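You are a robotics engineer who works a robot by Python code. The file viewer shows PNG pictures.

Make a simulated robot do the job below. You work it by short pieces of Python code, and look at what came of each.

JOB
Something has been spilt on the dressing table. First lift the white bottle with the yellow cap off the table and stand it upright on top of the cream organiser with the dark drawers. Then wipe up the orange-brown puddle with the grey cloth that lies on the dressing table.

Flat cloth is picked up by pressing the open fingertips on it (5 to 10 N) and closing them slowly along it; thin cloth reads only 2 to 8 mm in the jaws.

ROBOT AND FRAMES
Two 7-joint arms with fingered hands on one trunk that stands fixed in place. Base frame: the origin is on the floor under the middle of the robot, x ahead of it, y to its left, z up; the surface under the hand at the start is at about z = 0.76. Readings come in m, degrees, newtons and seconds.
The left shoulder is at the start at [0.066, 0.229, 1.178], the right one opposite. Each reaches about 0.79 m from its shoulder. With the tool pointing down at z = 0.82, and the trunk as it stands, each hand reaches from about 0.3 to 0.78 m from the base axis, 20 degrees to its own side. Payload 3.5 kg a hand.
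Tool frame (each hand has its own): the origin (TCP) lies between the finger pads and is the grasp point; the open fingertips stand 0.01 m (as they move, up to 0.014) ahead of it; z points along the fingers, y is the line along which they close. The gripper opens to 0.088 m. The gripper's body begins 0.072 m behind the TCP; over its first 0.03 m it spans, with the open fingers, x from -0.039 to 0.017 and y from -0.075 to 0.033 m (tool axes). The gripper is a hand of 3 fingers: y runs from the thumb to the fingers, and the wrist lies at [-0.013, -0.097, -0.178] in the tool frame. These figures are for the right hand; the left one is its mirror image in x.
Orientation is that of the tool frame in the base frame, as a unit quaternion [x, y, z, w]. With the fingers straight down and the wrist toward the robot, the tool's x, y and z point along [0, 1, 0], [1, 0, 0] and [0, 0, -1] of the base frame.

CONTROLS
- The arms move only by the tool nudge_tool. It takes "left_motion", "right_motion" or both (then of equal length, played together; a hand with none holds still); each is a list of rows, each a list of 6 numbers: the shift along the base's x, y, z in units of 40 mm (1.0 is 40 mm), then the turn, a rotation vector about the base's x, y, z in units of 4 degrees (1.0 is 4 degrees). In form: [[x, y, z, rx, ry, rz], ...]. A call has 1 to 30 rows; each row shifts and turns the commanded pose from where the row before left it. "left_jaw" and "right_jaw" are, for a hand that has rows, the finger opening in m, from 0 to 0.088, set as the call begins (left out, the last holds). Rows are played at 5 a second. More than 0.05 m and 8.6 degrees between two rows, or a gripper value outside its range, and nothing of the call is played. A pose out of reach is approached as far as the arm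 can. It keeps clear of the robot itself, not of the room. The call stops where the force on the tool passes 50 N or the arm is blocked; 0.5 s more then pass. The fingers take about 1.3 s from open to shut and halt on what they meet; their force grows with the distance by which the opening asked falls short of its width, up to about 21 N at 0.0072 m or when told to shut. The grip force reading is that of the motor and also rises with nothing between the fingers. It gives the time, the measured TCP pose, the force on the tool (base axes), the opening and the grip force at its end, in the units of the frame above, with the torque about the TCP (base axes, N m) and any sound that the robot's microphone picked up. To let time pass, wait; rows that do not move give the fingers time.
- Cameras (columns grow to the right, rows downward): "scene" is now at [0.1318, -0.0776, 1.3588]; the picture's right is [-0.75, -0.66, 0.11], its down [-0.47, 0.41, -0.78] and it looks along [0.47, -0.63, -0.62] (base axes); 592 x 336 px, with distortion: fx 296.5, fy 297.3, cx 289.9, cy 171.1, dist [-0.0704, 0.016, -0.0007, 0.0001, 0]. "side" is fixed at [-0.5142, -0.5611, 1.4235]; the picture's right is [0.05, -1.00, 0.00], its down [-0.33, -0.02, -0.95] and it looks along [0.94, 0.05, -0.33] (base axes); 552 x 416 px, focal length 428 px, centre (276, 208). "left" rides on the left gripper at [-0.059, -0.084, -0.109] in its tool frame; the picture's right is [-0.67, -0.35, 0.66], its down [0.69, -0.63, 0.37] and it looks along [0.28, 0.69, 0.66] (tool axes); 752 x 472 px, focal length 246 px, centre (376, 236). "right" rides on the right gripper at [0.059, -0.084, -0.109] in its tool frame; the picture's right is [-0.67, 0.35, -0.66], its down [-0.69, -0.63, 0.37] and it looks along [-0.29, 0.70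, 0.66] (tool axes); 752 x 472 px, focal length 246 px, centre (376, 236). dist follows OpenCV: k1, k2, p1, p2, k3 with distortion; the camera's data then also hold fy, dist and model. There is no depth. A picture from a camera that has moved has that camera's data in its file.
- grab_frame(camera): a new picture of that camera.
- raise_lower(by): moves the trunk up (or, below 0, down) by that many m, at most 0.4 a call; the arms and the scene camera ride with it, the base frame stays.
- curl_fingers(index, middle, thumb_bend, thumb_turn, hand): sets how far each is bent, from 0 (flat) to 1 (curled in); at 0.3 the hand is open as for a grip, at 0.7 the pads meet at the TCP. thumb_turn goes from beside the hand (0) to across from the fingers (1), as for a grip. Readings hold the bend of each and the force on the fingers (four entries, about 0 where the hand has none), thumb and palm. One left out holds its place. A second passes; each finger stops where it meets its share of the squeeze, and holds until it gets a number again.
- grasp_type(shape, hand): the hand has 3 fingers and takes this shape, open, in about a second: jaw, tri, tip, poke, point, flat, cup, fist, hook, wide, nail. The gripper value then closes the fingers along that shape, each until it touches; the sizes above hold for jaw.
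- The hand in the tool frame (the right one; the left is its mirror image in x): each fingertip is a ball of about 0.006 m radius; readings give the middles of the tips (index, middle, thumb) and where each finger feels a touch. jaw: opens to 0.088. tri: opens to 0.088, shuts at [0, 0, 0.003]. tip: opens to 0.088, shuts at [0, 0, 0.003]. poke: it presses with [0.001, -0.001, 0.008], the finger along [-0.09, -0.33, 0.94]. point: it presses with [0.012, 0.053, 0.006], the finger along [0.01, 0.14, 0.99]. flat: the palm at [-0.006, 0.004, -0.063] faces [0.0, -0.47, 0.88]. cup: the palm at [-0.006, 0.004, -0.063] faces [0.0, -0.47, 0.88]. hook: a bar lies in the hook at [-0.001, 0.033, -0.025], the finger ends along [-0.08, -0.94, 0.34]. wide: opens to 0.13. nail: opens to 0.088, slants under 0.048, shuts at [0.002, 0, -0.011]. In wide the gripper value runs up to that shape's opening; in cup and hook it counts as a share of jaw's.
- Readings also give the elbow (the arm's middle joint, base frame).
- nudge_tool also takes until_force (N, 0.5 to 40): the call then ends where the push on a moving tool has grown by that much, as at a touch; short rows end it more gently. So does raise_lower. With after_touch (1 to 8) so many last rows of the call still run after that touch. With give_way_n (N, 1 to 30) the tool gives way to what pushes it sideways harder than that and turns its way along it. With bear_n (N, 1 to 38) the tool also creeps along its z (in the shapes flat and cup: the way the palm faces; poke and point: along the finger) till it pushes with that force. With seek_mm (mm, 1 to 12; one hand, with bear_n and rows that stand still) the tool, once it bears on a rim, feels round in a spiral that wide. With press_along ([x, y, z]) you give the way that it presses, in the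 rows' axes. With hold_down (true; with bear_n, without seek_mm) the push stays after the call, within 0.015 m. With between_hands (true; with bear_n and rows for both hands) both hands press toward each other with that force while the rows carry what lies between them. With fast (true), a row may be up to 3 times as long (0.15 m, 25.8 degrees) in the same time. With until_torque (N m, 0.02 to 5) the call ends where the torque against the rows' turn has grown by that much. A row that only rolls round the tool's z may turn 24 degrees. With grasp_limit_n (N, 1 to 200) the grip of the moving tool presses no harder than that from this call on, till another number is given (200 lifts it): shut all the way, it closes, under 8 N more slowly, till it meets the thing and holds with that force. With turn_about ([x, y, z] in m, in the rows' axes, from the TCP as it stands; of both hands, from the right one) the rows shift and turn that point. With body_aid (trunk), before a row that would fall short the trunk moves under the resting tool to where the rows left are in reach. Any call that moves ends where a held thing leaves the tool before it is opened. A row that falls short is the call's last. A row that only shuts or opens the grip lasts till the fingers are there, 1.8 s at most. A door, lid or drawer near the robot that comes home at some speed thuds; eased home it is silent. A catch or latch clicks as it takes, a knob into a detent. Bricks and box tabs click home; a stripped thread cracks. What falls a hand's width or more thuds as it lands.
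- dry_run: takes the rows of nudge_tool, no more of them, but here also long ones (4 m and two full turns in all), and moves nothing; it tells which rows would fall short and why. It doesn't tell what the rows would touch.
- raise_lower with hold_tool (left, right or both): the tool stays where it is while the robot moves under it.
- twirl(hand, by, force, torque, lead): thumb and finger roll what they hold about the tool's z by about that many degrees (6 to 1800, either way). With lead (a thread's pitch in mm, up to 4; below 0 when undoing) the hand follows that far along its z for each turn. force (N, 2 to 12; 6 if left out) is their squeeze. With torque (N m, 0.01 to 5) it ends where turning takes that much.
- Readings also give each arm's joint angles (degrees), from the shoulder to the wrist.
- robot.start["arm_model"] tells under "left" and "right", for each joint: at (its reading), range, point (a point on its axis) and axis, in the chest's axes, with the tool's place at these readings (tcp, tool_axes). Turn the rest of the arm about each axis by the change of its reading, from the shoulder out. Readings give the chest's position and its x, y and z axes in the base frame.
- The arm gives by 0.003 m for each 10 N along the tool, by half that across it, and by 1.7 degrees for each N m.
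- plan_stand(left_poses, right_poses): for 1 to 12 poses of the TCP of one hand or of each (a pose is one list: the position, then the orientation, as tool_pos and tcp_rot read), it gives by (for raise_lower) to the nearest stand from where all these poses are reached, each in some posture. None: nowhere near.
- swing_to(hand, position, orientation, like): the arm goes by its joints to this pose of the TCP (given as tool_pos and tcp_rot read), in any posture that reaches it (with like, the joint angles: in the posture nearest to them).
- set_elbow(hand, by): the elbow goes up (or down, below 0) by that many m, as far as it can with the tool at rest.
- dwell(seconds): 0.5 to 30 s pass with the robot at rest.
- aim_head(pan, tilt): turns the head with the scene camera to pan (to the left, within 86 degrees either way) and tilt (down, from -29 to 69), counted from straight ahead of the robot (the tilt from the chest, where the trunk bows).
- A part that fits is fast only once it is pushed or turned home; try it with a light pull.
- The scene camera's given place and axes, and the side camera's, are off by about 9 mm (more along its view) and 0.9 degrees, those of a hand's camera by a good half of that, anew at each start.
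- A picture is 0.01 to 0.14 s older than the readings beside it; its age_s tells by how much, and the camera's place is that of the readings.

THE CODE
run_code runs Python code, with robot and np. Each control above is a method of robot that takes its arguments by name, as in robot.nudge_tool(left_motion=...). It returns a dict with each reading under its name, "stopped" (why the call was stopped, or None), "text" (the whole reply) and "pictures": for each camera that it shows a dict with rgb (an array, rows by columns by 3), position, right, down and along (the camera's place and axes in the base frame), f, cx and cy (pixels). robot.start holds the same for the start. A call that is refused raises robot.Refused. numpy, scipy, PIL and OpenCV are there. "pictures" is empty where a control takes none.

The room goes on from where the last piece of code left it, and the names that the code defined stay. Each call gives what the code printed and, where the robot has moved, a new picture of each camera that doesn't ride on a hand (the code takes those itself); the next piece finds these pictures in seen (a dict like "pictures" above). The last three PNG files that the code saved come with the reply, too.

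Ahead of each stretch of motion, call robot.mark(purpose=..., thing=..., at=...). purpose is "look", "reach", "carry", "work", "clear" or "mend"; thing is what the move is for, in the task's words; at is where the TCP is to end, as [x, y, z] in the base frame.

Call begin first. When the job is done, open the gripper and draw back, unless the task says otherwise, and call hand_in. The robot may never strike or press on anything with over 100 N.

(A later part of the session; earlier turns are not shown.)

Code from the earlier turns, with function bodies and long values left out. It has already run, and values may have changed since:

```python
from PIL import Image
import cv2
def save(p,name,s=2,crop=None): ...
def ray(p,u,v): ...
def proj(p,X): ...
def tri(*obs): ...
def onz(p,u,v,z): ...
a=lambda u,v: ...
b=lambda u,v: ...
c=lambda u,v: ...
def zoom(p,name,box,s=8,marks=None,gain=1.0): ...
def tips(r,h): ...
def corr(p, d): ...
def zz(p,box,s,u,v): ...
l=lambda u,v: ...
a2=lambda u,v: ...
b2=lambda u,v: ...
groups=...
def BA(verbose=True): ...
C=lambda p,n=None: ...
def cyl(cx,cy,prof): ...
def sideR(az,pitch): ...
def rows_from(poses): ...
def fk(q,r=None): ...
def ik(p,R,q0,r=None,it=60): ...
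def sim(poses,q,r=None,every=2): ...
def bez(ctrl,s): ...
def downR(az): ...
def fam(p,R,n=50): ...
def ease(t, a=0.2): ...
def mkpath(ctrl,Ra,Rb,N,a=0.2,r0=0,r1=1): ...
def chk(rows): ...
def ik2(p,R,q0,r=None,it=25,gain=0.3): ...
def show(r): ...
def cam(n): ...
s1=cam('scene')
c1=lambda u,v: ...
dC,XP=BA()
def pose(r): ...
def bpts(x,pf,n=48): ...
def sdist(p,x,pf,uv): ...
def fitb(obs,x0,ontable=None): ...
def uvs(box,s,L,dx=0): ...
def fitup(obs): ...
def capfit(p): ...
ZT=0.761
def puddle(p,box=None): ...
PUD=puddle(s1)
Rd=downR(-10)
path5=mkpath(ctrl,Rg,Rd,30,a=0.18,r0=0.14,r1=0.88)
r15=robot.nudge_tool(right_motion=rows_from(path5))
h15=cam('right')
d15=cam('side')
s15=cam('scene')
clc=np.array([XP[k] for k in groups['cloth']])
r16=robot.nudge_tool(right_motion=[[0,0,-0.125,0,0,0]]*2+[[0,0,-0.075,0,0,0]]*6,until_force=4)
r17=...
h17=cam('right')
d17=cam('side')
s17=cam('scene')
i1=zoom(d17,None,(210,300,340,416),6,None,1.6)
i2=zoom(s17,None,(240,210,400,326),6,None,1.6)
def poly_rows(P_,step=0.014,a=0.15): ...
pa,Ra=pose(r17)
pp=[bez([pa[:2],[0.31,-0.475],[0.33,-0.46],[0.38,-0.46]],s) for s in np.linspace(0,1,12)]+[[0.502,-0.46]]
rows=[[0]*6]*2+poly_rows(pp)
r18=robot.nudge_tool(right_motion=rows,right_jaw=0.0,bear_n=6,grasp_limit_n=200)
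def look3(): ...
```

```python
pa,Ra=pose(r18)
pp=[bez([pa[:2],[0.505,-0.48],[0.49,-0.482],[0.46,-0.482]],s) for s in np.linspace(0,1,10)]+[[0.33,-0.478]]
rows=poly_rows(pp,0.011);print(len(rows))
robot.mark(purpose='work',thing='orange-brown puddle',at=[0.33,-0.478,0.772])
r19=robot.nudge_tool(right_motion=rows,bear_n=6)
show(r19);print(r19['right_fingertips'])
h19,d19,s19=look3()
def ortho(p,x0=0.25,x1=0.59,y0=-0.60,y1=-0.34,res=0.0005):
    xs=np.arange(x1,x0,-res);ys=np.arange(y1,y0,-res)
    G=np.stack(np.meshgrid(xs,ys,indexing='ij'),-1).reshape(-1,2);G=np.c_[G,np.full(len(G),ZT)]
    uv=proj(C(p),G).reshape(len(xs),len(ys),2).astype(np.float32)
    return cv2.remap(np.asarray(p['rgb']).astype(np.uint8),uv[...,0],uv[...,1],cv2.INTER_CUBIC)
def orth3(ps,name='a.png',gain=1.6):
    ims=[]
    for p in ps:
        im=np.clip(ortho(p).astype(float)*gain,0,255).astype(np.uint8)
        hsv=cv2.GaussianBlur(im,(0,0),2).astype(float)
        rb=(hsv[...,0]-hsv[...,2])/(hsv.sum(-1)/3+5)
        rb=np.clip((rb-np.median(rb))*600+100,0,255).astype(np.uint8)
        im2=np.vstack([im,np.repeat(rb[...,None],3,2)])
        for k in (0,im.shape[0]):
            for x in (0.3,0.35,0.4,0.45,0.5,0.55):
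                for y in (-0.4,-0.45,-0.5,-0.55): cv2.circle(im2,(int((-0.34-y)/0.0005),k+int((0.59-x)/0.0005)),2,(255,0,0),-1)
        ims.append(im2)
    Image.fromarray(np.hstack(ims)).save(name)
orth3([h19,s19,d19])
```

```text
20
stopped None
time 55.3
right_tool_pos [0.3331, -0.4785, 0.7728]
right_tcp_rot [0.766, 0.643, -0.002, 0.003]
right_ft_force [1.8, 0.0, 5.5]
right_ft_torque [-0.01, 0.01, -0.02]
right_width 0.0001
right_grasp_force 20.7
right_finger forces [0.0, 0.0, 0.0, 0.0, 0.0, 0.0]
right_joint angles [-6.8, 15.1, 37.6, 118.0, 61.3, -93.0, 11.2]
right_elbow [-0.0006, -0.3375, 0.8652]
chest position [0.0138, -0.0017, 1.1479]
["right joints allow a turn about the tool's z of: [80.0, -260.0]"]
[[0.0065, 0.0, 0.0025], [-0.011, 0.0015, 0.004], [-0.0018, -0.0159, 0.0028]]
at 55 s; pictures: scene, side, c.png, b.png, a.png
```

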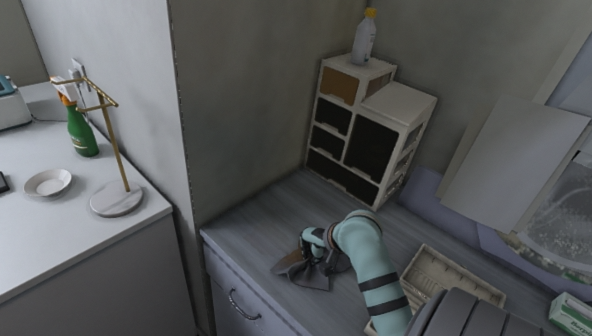

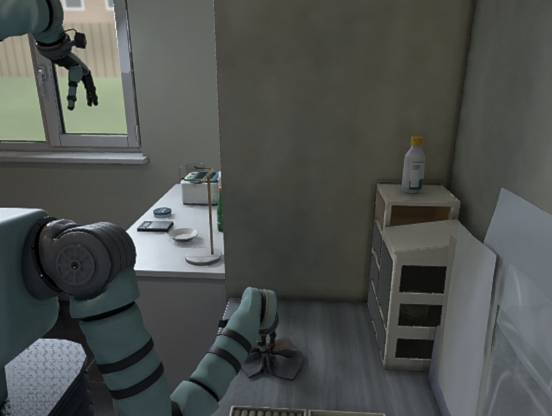

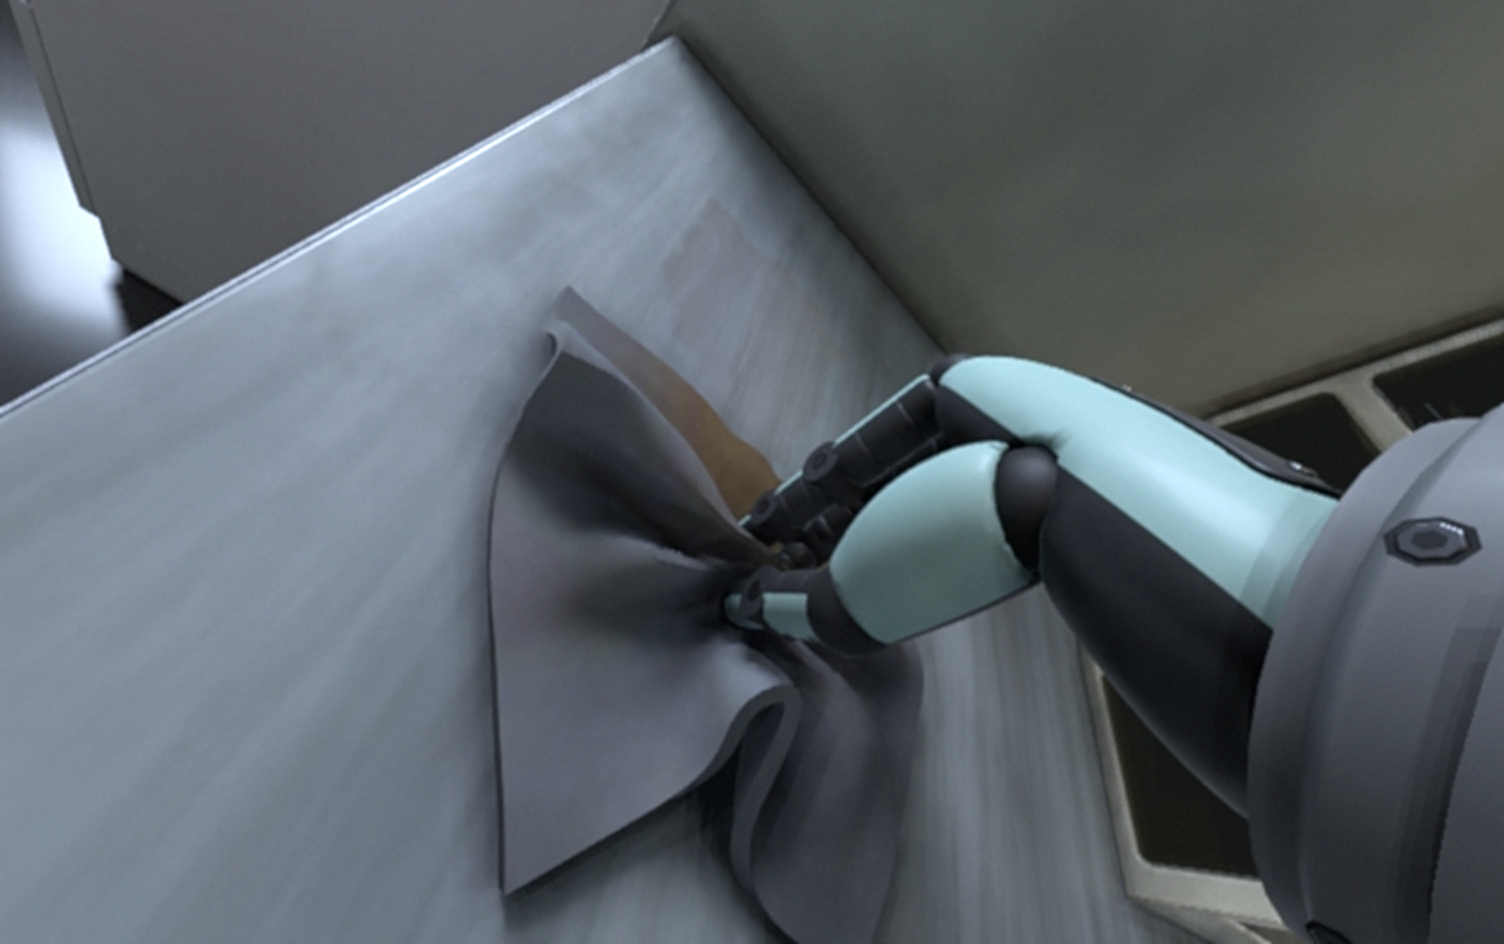

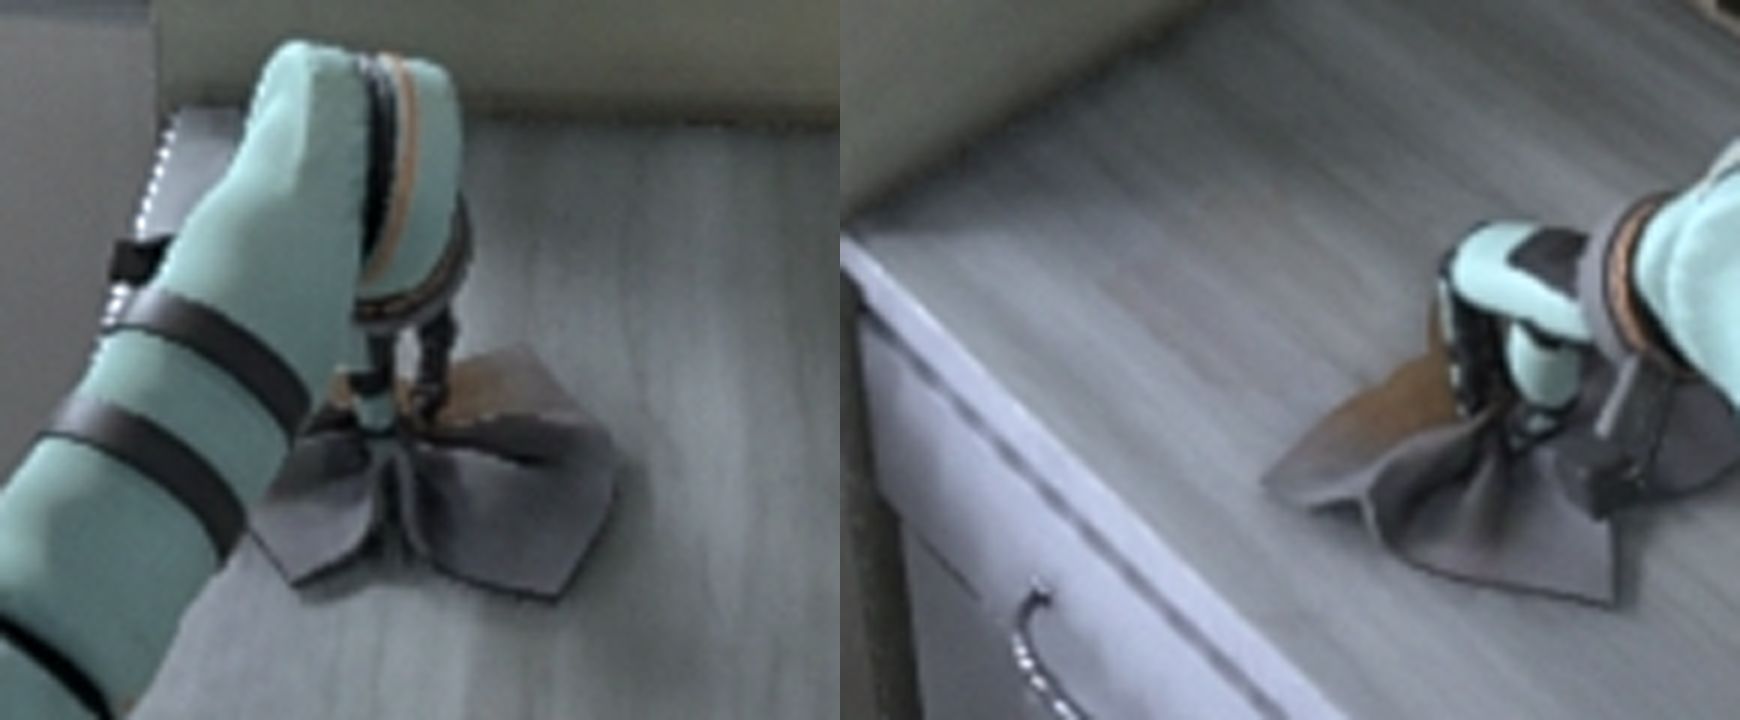

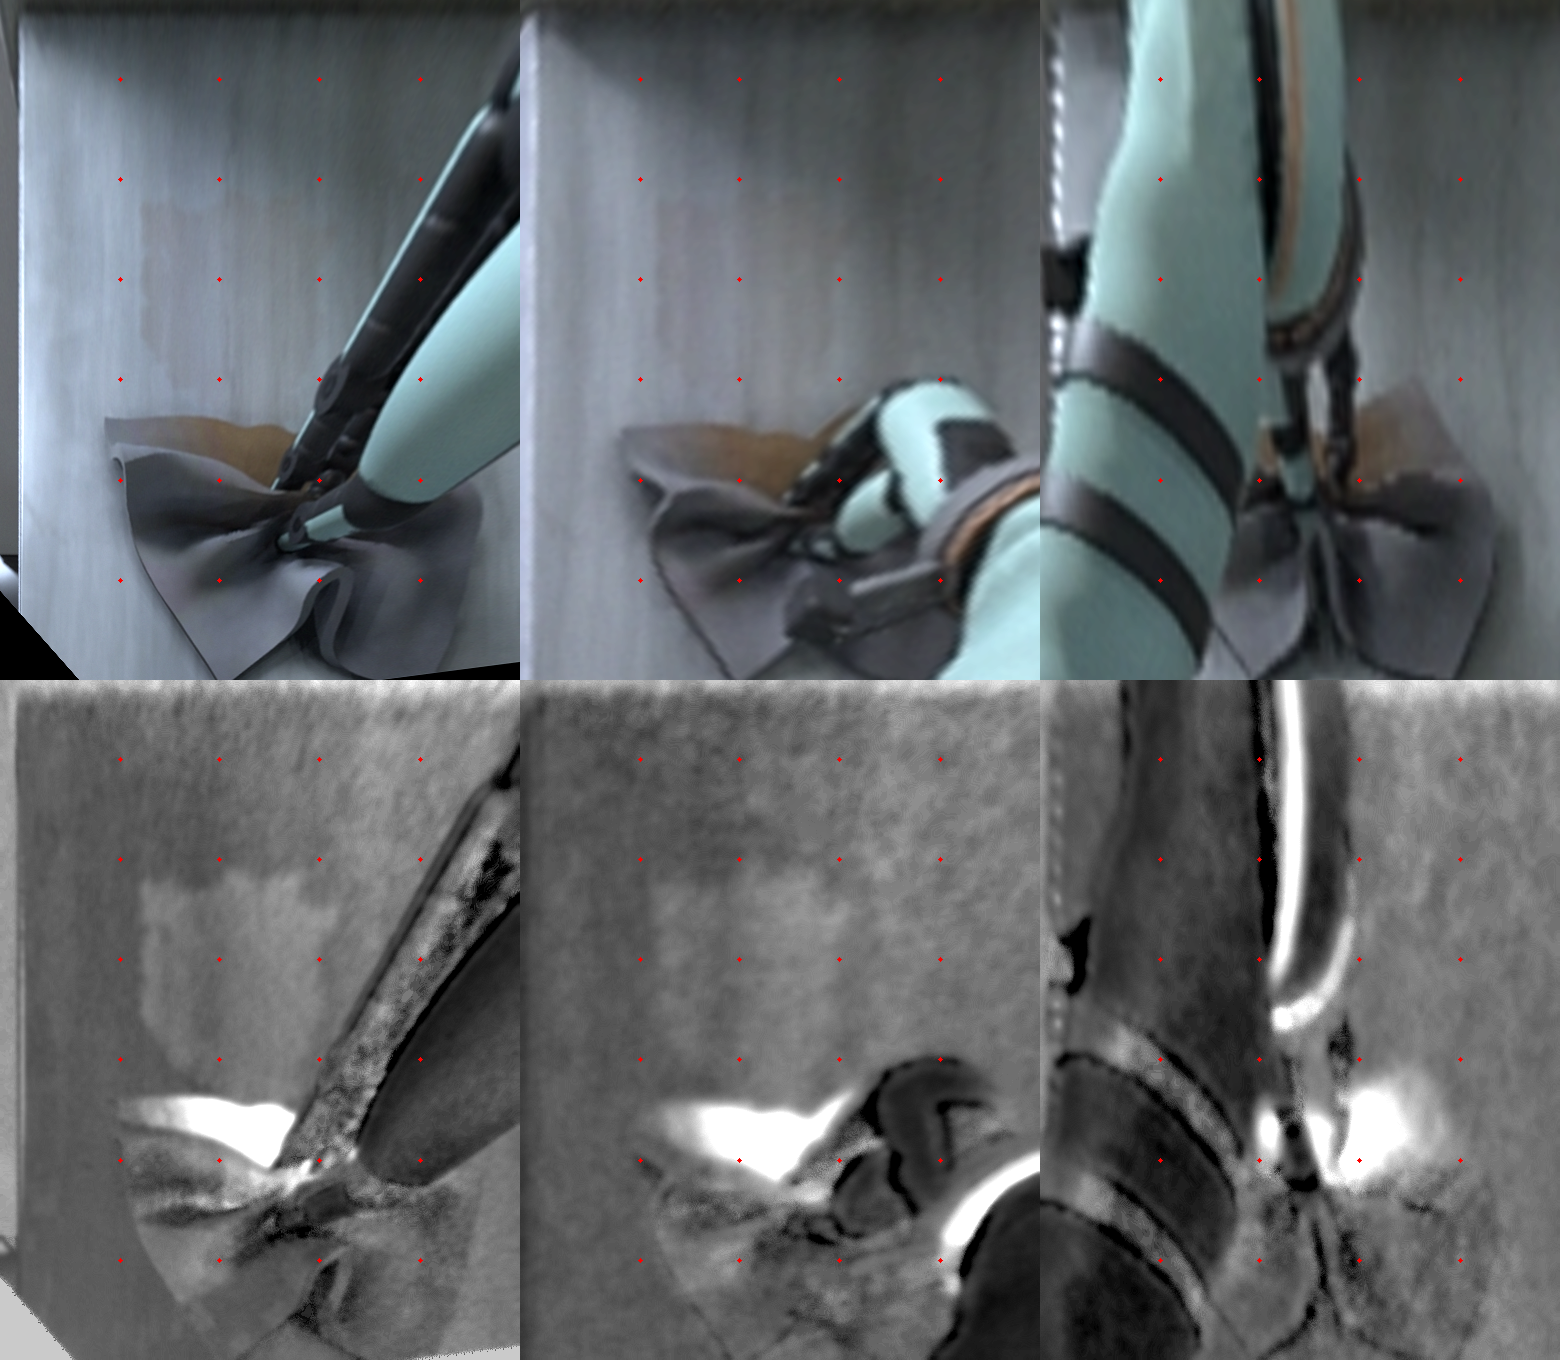

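```python
def chaikin(P_,n=3):
    P_=np.array(P_,float)
    for _ in range(n):
        Q=[P_[0]]
        for u,v in zip(P_[:-1],P_[1:]): Q+=[0.75*u+0.25*v,0.25*u+0.75*v]
        P_=np.array(Q+[P_[-1]])
    return P_
pa,Ra=pose(r19)
pp=chaikin([pa[:2],[0.37,-0.432],[0.40,-0.426],[0.47,-0.426],[0.502,-0.426],[0.502,-0.46],[0.502,-0.497],[0.47,-0.497],[0.40,-0.497],[0.375,-0.49]])
rows=poly_rows(pp,0.0145,0.1);print(len(rows))
robot.mark(purpose='work',thing='orange-brown puddle',at=[0.33,-0.46,0.772])
r20=robot.nudge_tool(right_motion=rows,bear_n=7)
print(r20['stopped'],r20['right_tool_pos'],r20['right_ft_force'])
if r20['stopped'] is None:
    pa,Ra=pose(r20)
    pp=chaikin([pa[:2],[0.375,-0.47],[0.40,-0.468],[0.47,-0.468],[0.503,-0.468],[0.503,-0.443],[0.47,-0.443],[0.39,-0.443],[0.325,-0.465]])
    rows=poly_rows(pp,0.013,0.1);print(len(rows))
    r21=robot.nudge_tool(right_motion=rows,bear_n=7)
    show(r21);print(r21['right_fingertips'])
h21,d21,s21=look3()
orth3([h21,s21,d21])
```

```text
29
None [0.3741, -0.4898, 0.7739] [3.4, 0.8, 6.1]
30
stopped None
time 67.7
right_tool_pos [0.3246, -0.4638, 0.772]
right_tcp_rot [0.765, 0.644, -0.002, 0.002]
right_ft_force [1.9, 0.9, 7.7]
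right_ft_torque [0.03, 0.05, 0.03]
right_width 0.0001
right_grasp_force 21.1
right_finger forces [0.0, 0.1, 0.1, 0.0, 0.0, 0.1]
right_joint angles [-11.6, 18.2, 32.8, 120.7, 60.5, -88.8, 15.6]
right_elbow [-0.0269, -0.3481, 0.8708]
chest position [0.0136, -0.0013, 1.1479]
["right joints allow a turn about the tool's z of: [80.0, -260.0]"]
[[0.0065, 0.0, 0.0025], [-0.011, 0.0015, 0.004], [-0.0018, -0.0159, 0.0028]]
at 68 s; pictures: scene, side, c.png, b.png, a.png
```

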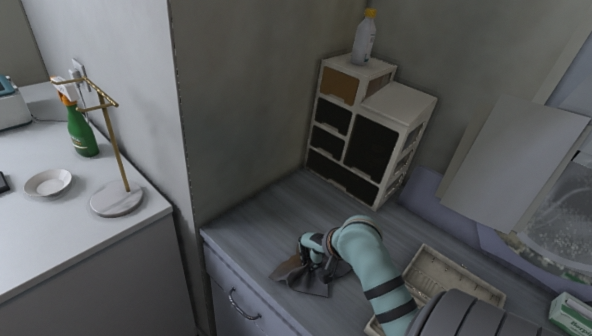

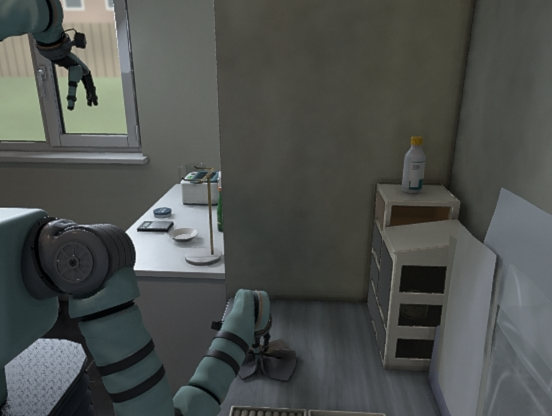

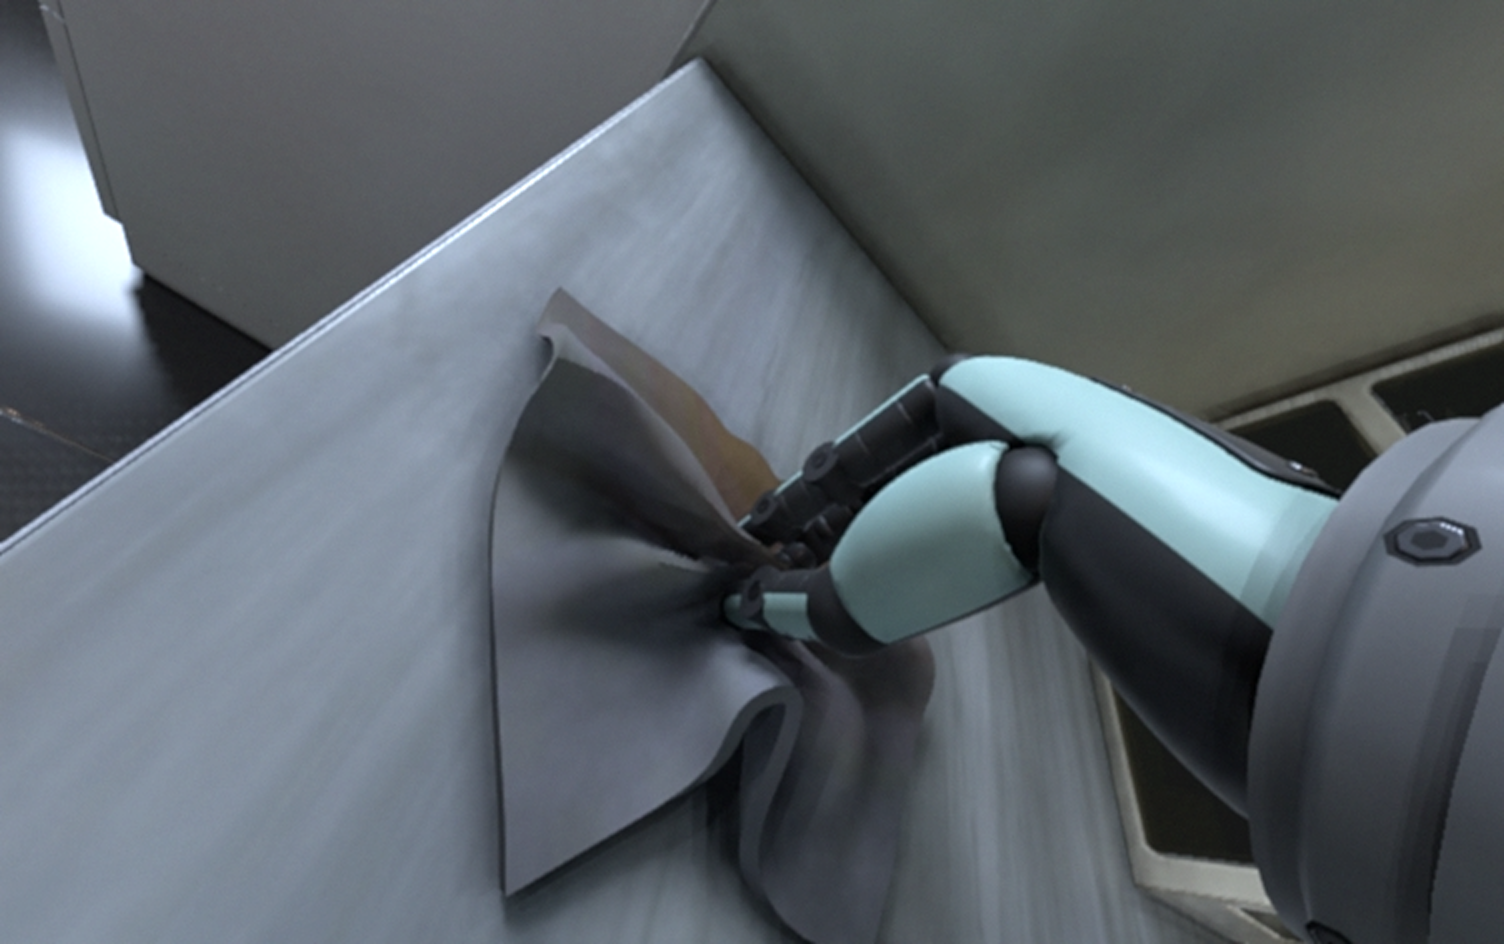

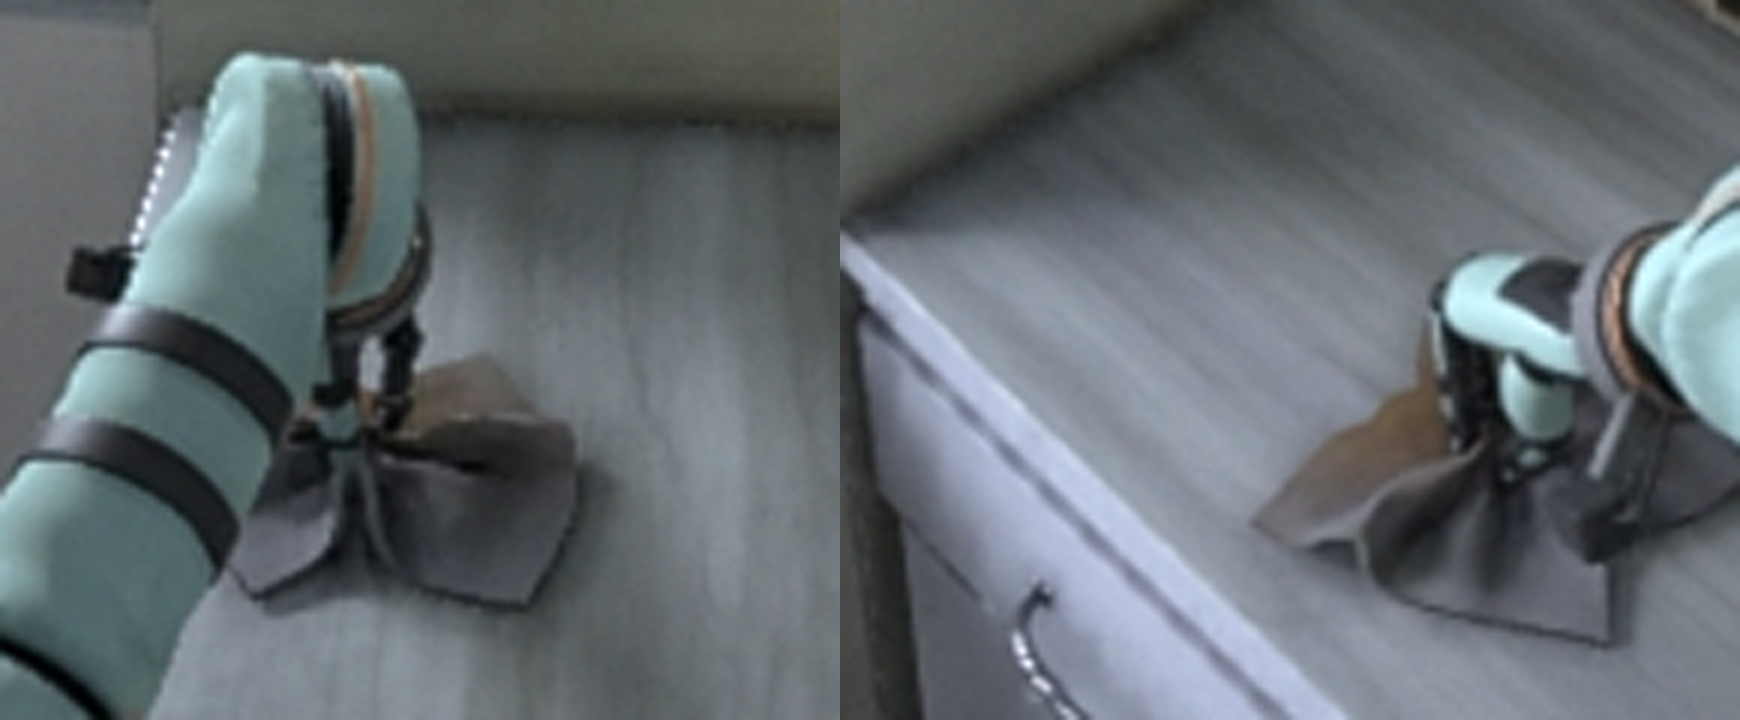

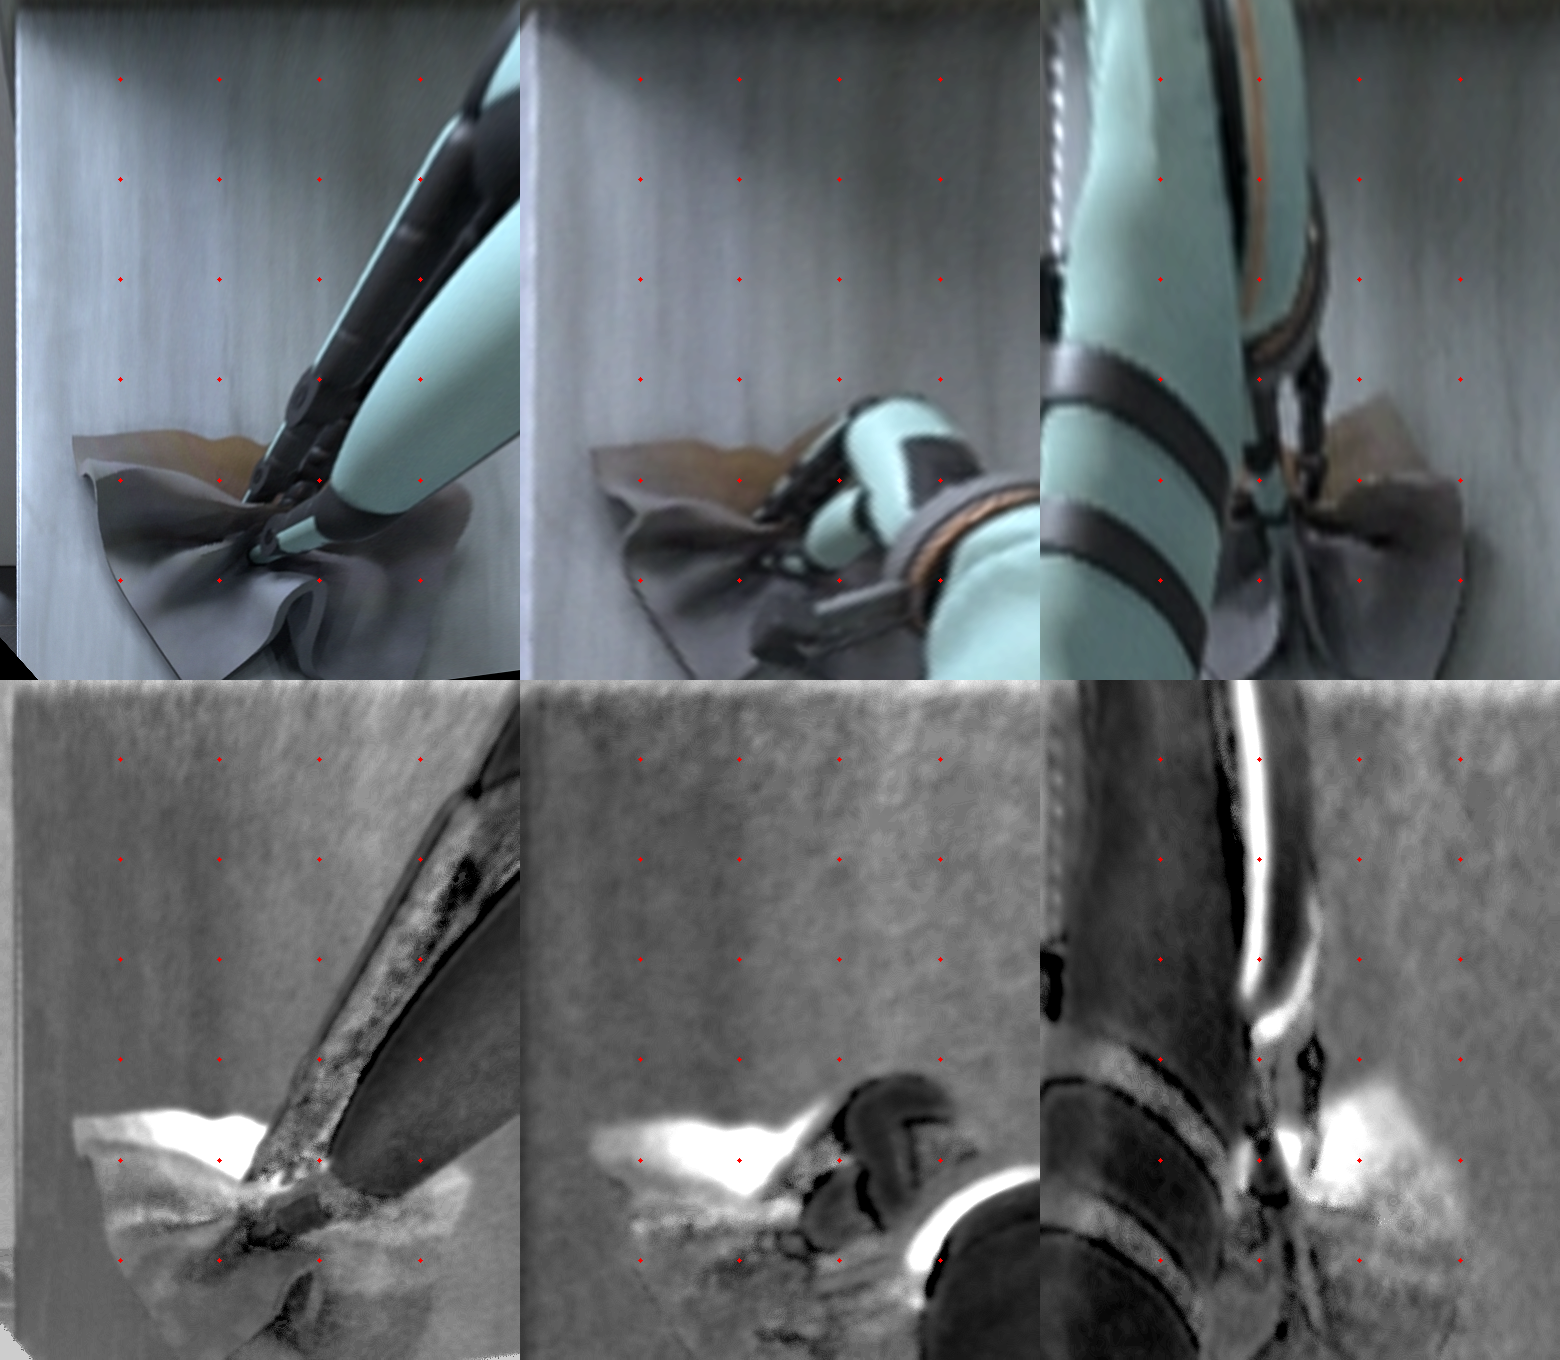

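```python
pa,Ra=pose(r21)
robot.mark(purpose='carry',thing='grey cloth',at=[0.26,-0.497,0.772])
r22=robot.nudge_tool(right_motion=poly_rows([pa[:2],[0.26,-0.497]],0.012,0.3),bear_n=4)
show(r22)
h22,d22,s22=look3()
def avg(n,k=6):
    ps=[cam(n) for _ in range(k)];p=dict(ps[0]);p['rgb']=np.mean([q['rgb'].astype(float) for q in ps],0).round().astype(np.uint8);return p
orth3([avg('right'),avg('scene'),s1])
```

```text
stopped None
time 69.8
right_tool_pos [0.26, -0.4978, 0.7727]
right_tcp_rot [0.767, 0.642, -0.001, 0.003]
right_ft_force [1.9, 1.2, 3.9]
right_ft_torque [0.0, 0.01, 0.04]
right_width 0.0001
right_grasp_force 20.9
right_finger forces [0.0, 0.1, 0.1, 0.0, 0.0, 0.0]
right_joint angles [-22.0, 19.2, 39.4, 121.4, 69.5, -83.4, 7.2]
right_elbow [-0.0835, -0.3531, 0.8979]
chest position [0.0133, -0.0017, 1.1479]
["right joints allow a turn about the tool's z of: [100.0, -260.0]"]
at 70 s; pictures: scene, side, c.png, b.png, a.png
```

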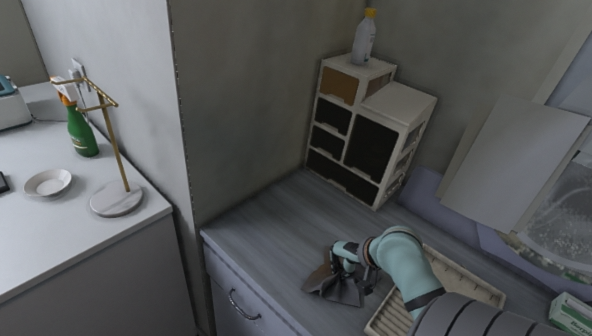

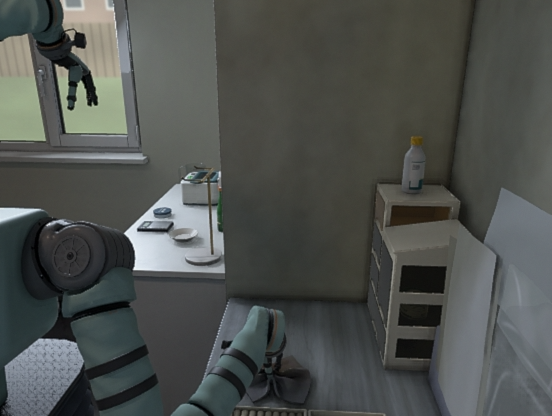

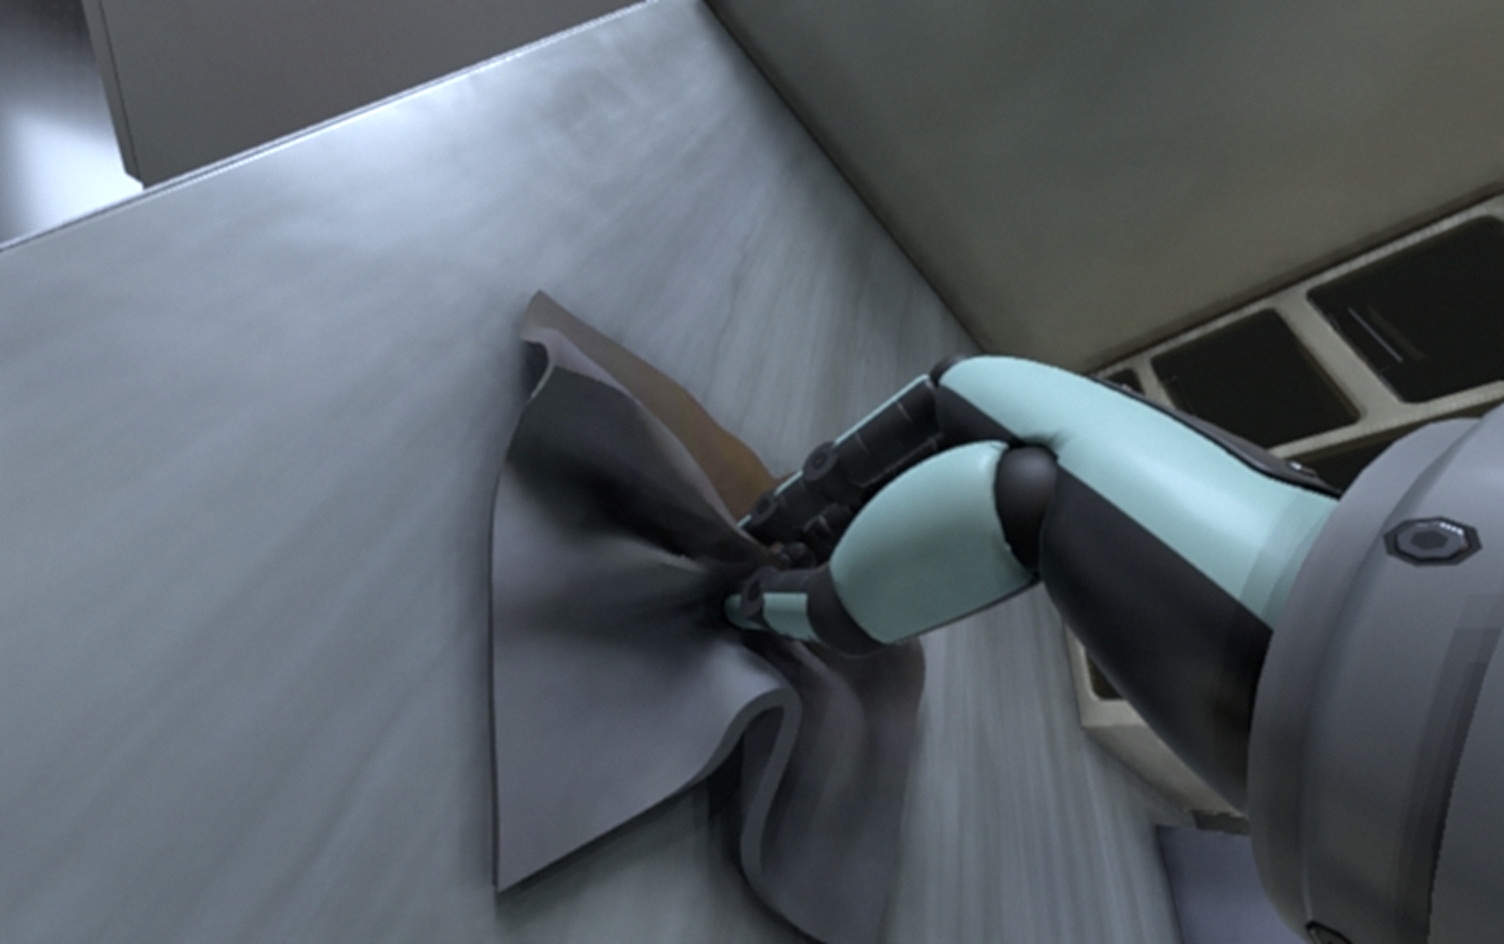

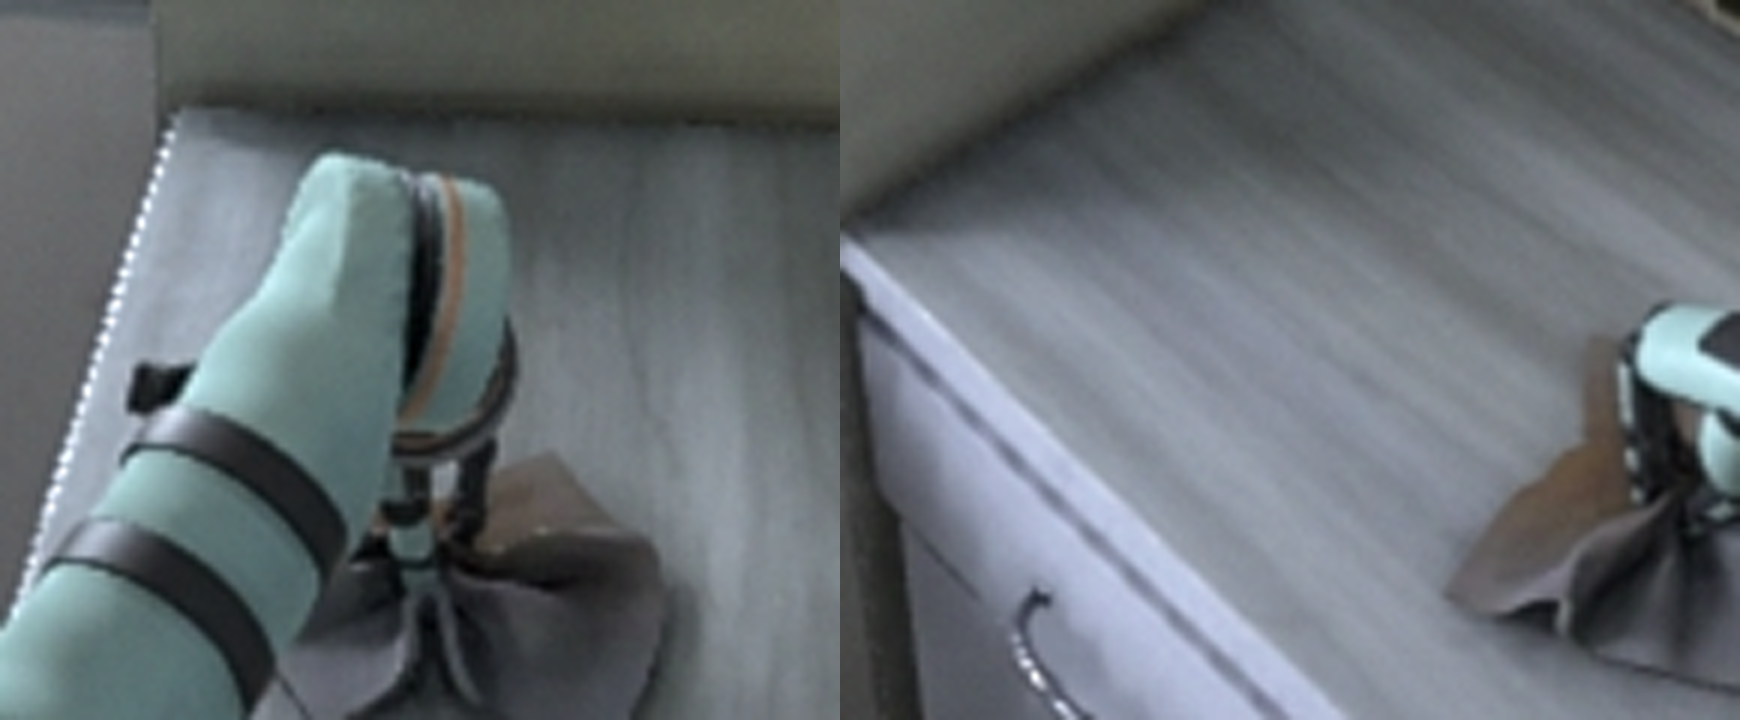

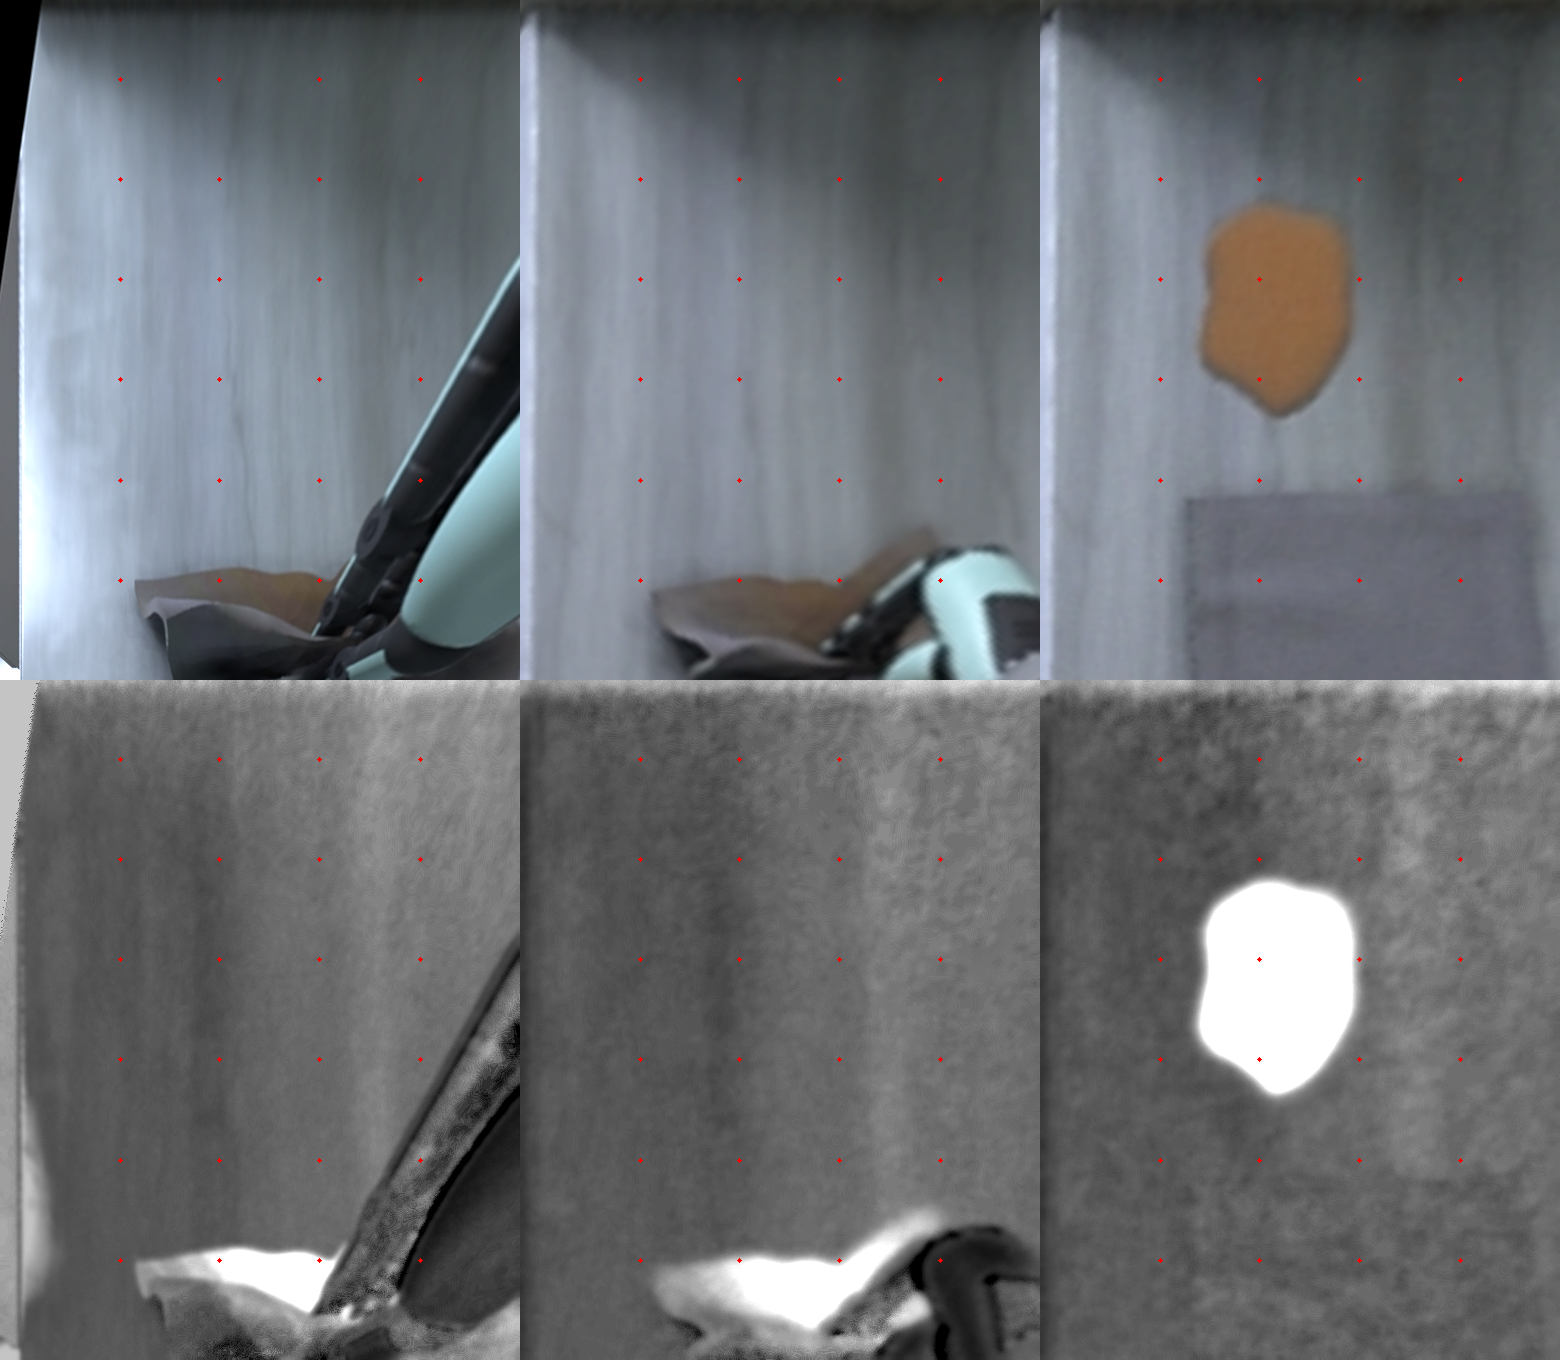

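```python
pa,Ra=pose(r22)
end=np.array([0.30,-0.47,0.91])
robot.mark(purpose='clear',thing='grey cloth',at=[float(x) for x in end])
up=rows_from(mkpath([pa,pa+[0,0,0.08],end],Rd,Rd,10,a=0.3))
rows=[[0]*6]*6+up
print(robot.dry_run(right_motion=rows)['text'])
r23=robot.nudge_tool(right_motion=rows,right_jaw=0.08)
show(r23)
h23=cam('right');d23=cam('side');s23=cam('scene')
zoom(h23,'c.png',(0,0,752,472),2,None,1.4)
zoom(s23,'a.png',(180,0,592,336),3,None,1.5)
zoom(d23,'b.png',(180,110,552,416),3,None,1.5)
print('cap',tri((C(s23),*[float(x) for x in capfit(dict(rgb=s23['rgb'][:40]))[0]]),(C(d23),*[float(x) for x in capfit(dict(rgb=d23['rgb'][:160]))[0]])))
```

```text
every row is in reach
right fingertips at the last pose, as now bent (base frame): [[0.3, -0.465, 0.905], [0.299, -0.482, 0.904], [0.283, -0.47, 0.905]]
stopped None
time 74.4
right_tool_pos [0.2987, -0.4709, 0.9081]
right_tcp_rot [0.766, 0.643, -0.003, 0.002]
right_ft_force [0.3, 1.0, -0.1]
right_ft_torque [0.05, 0.02, 0.0]
right_width 0.0808
right_grasp_force 0.0
right_finger forces [0.0, 0.1, 0.0, 0.0, 0.0, 0.1]
right_joint angles [-20.3, 42.1, 42.3, 135.1, 85.6, -101.4, 42.9]
right_elbow [-0.0559, -0.4554, 0.9547]
chest position [0.014, -0.0016, 1.1478]
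["right joints allow a turn about the tool's z of: [50.0, -280.0]"]
cap (array([ 0.5075, -0.8268,  1.2508]), [0.0005, 0.0005])
at 74 s; pictures: scene, side, c.png, a.png, b.png
```

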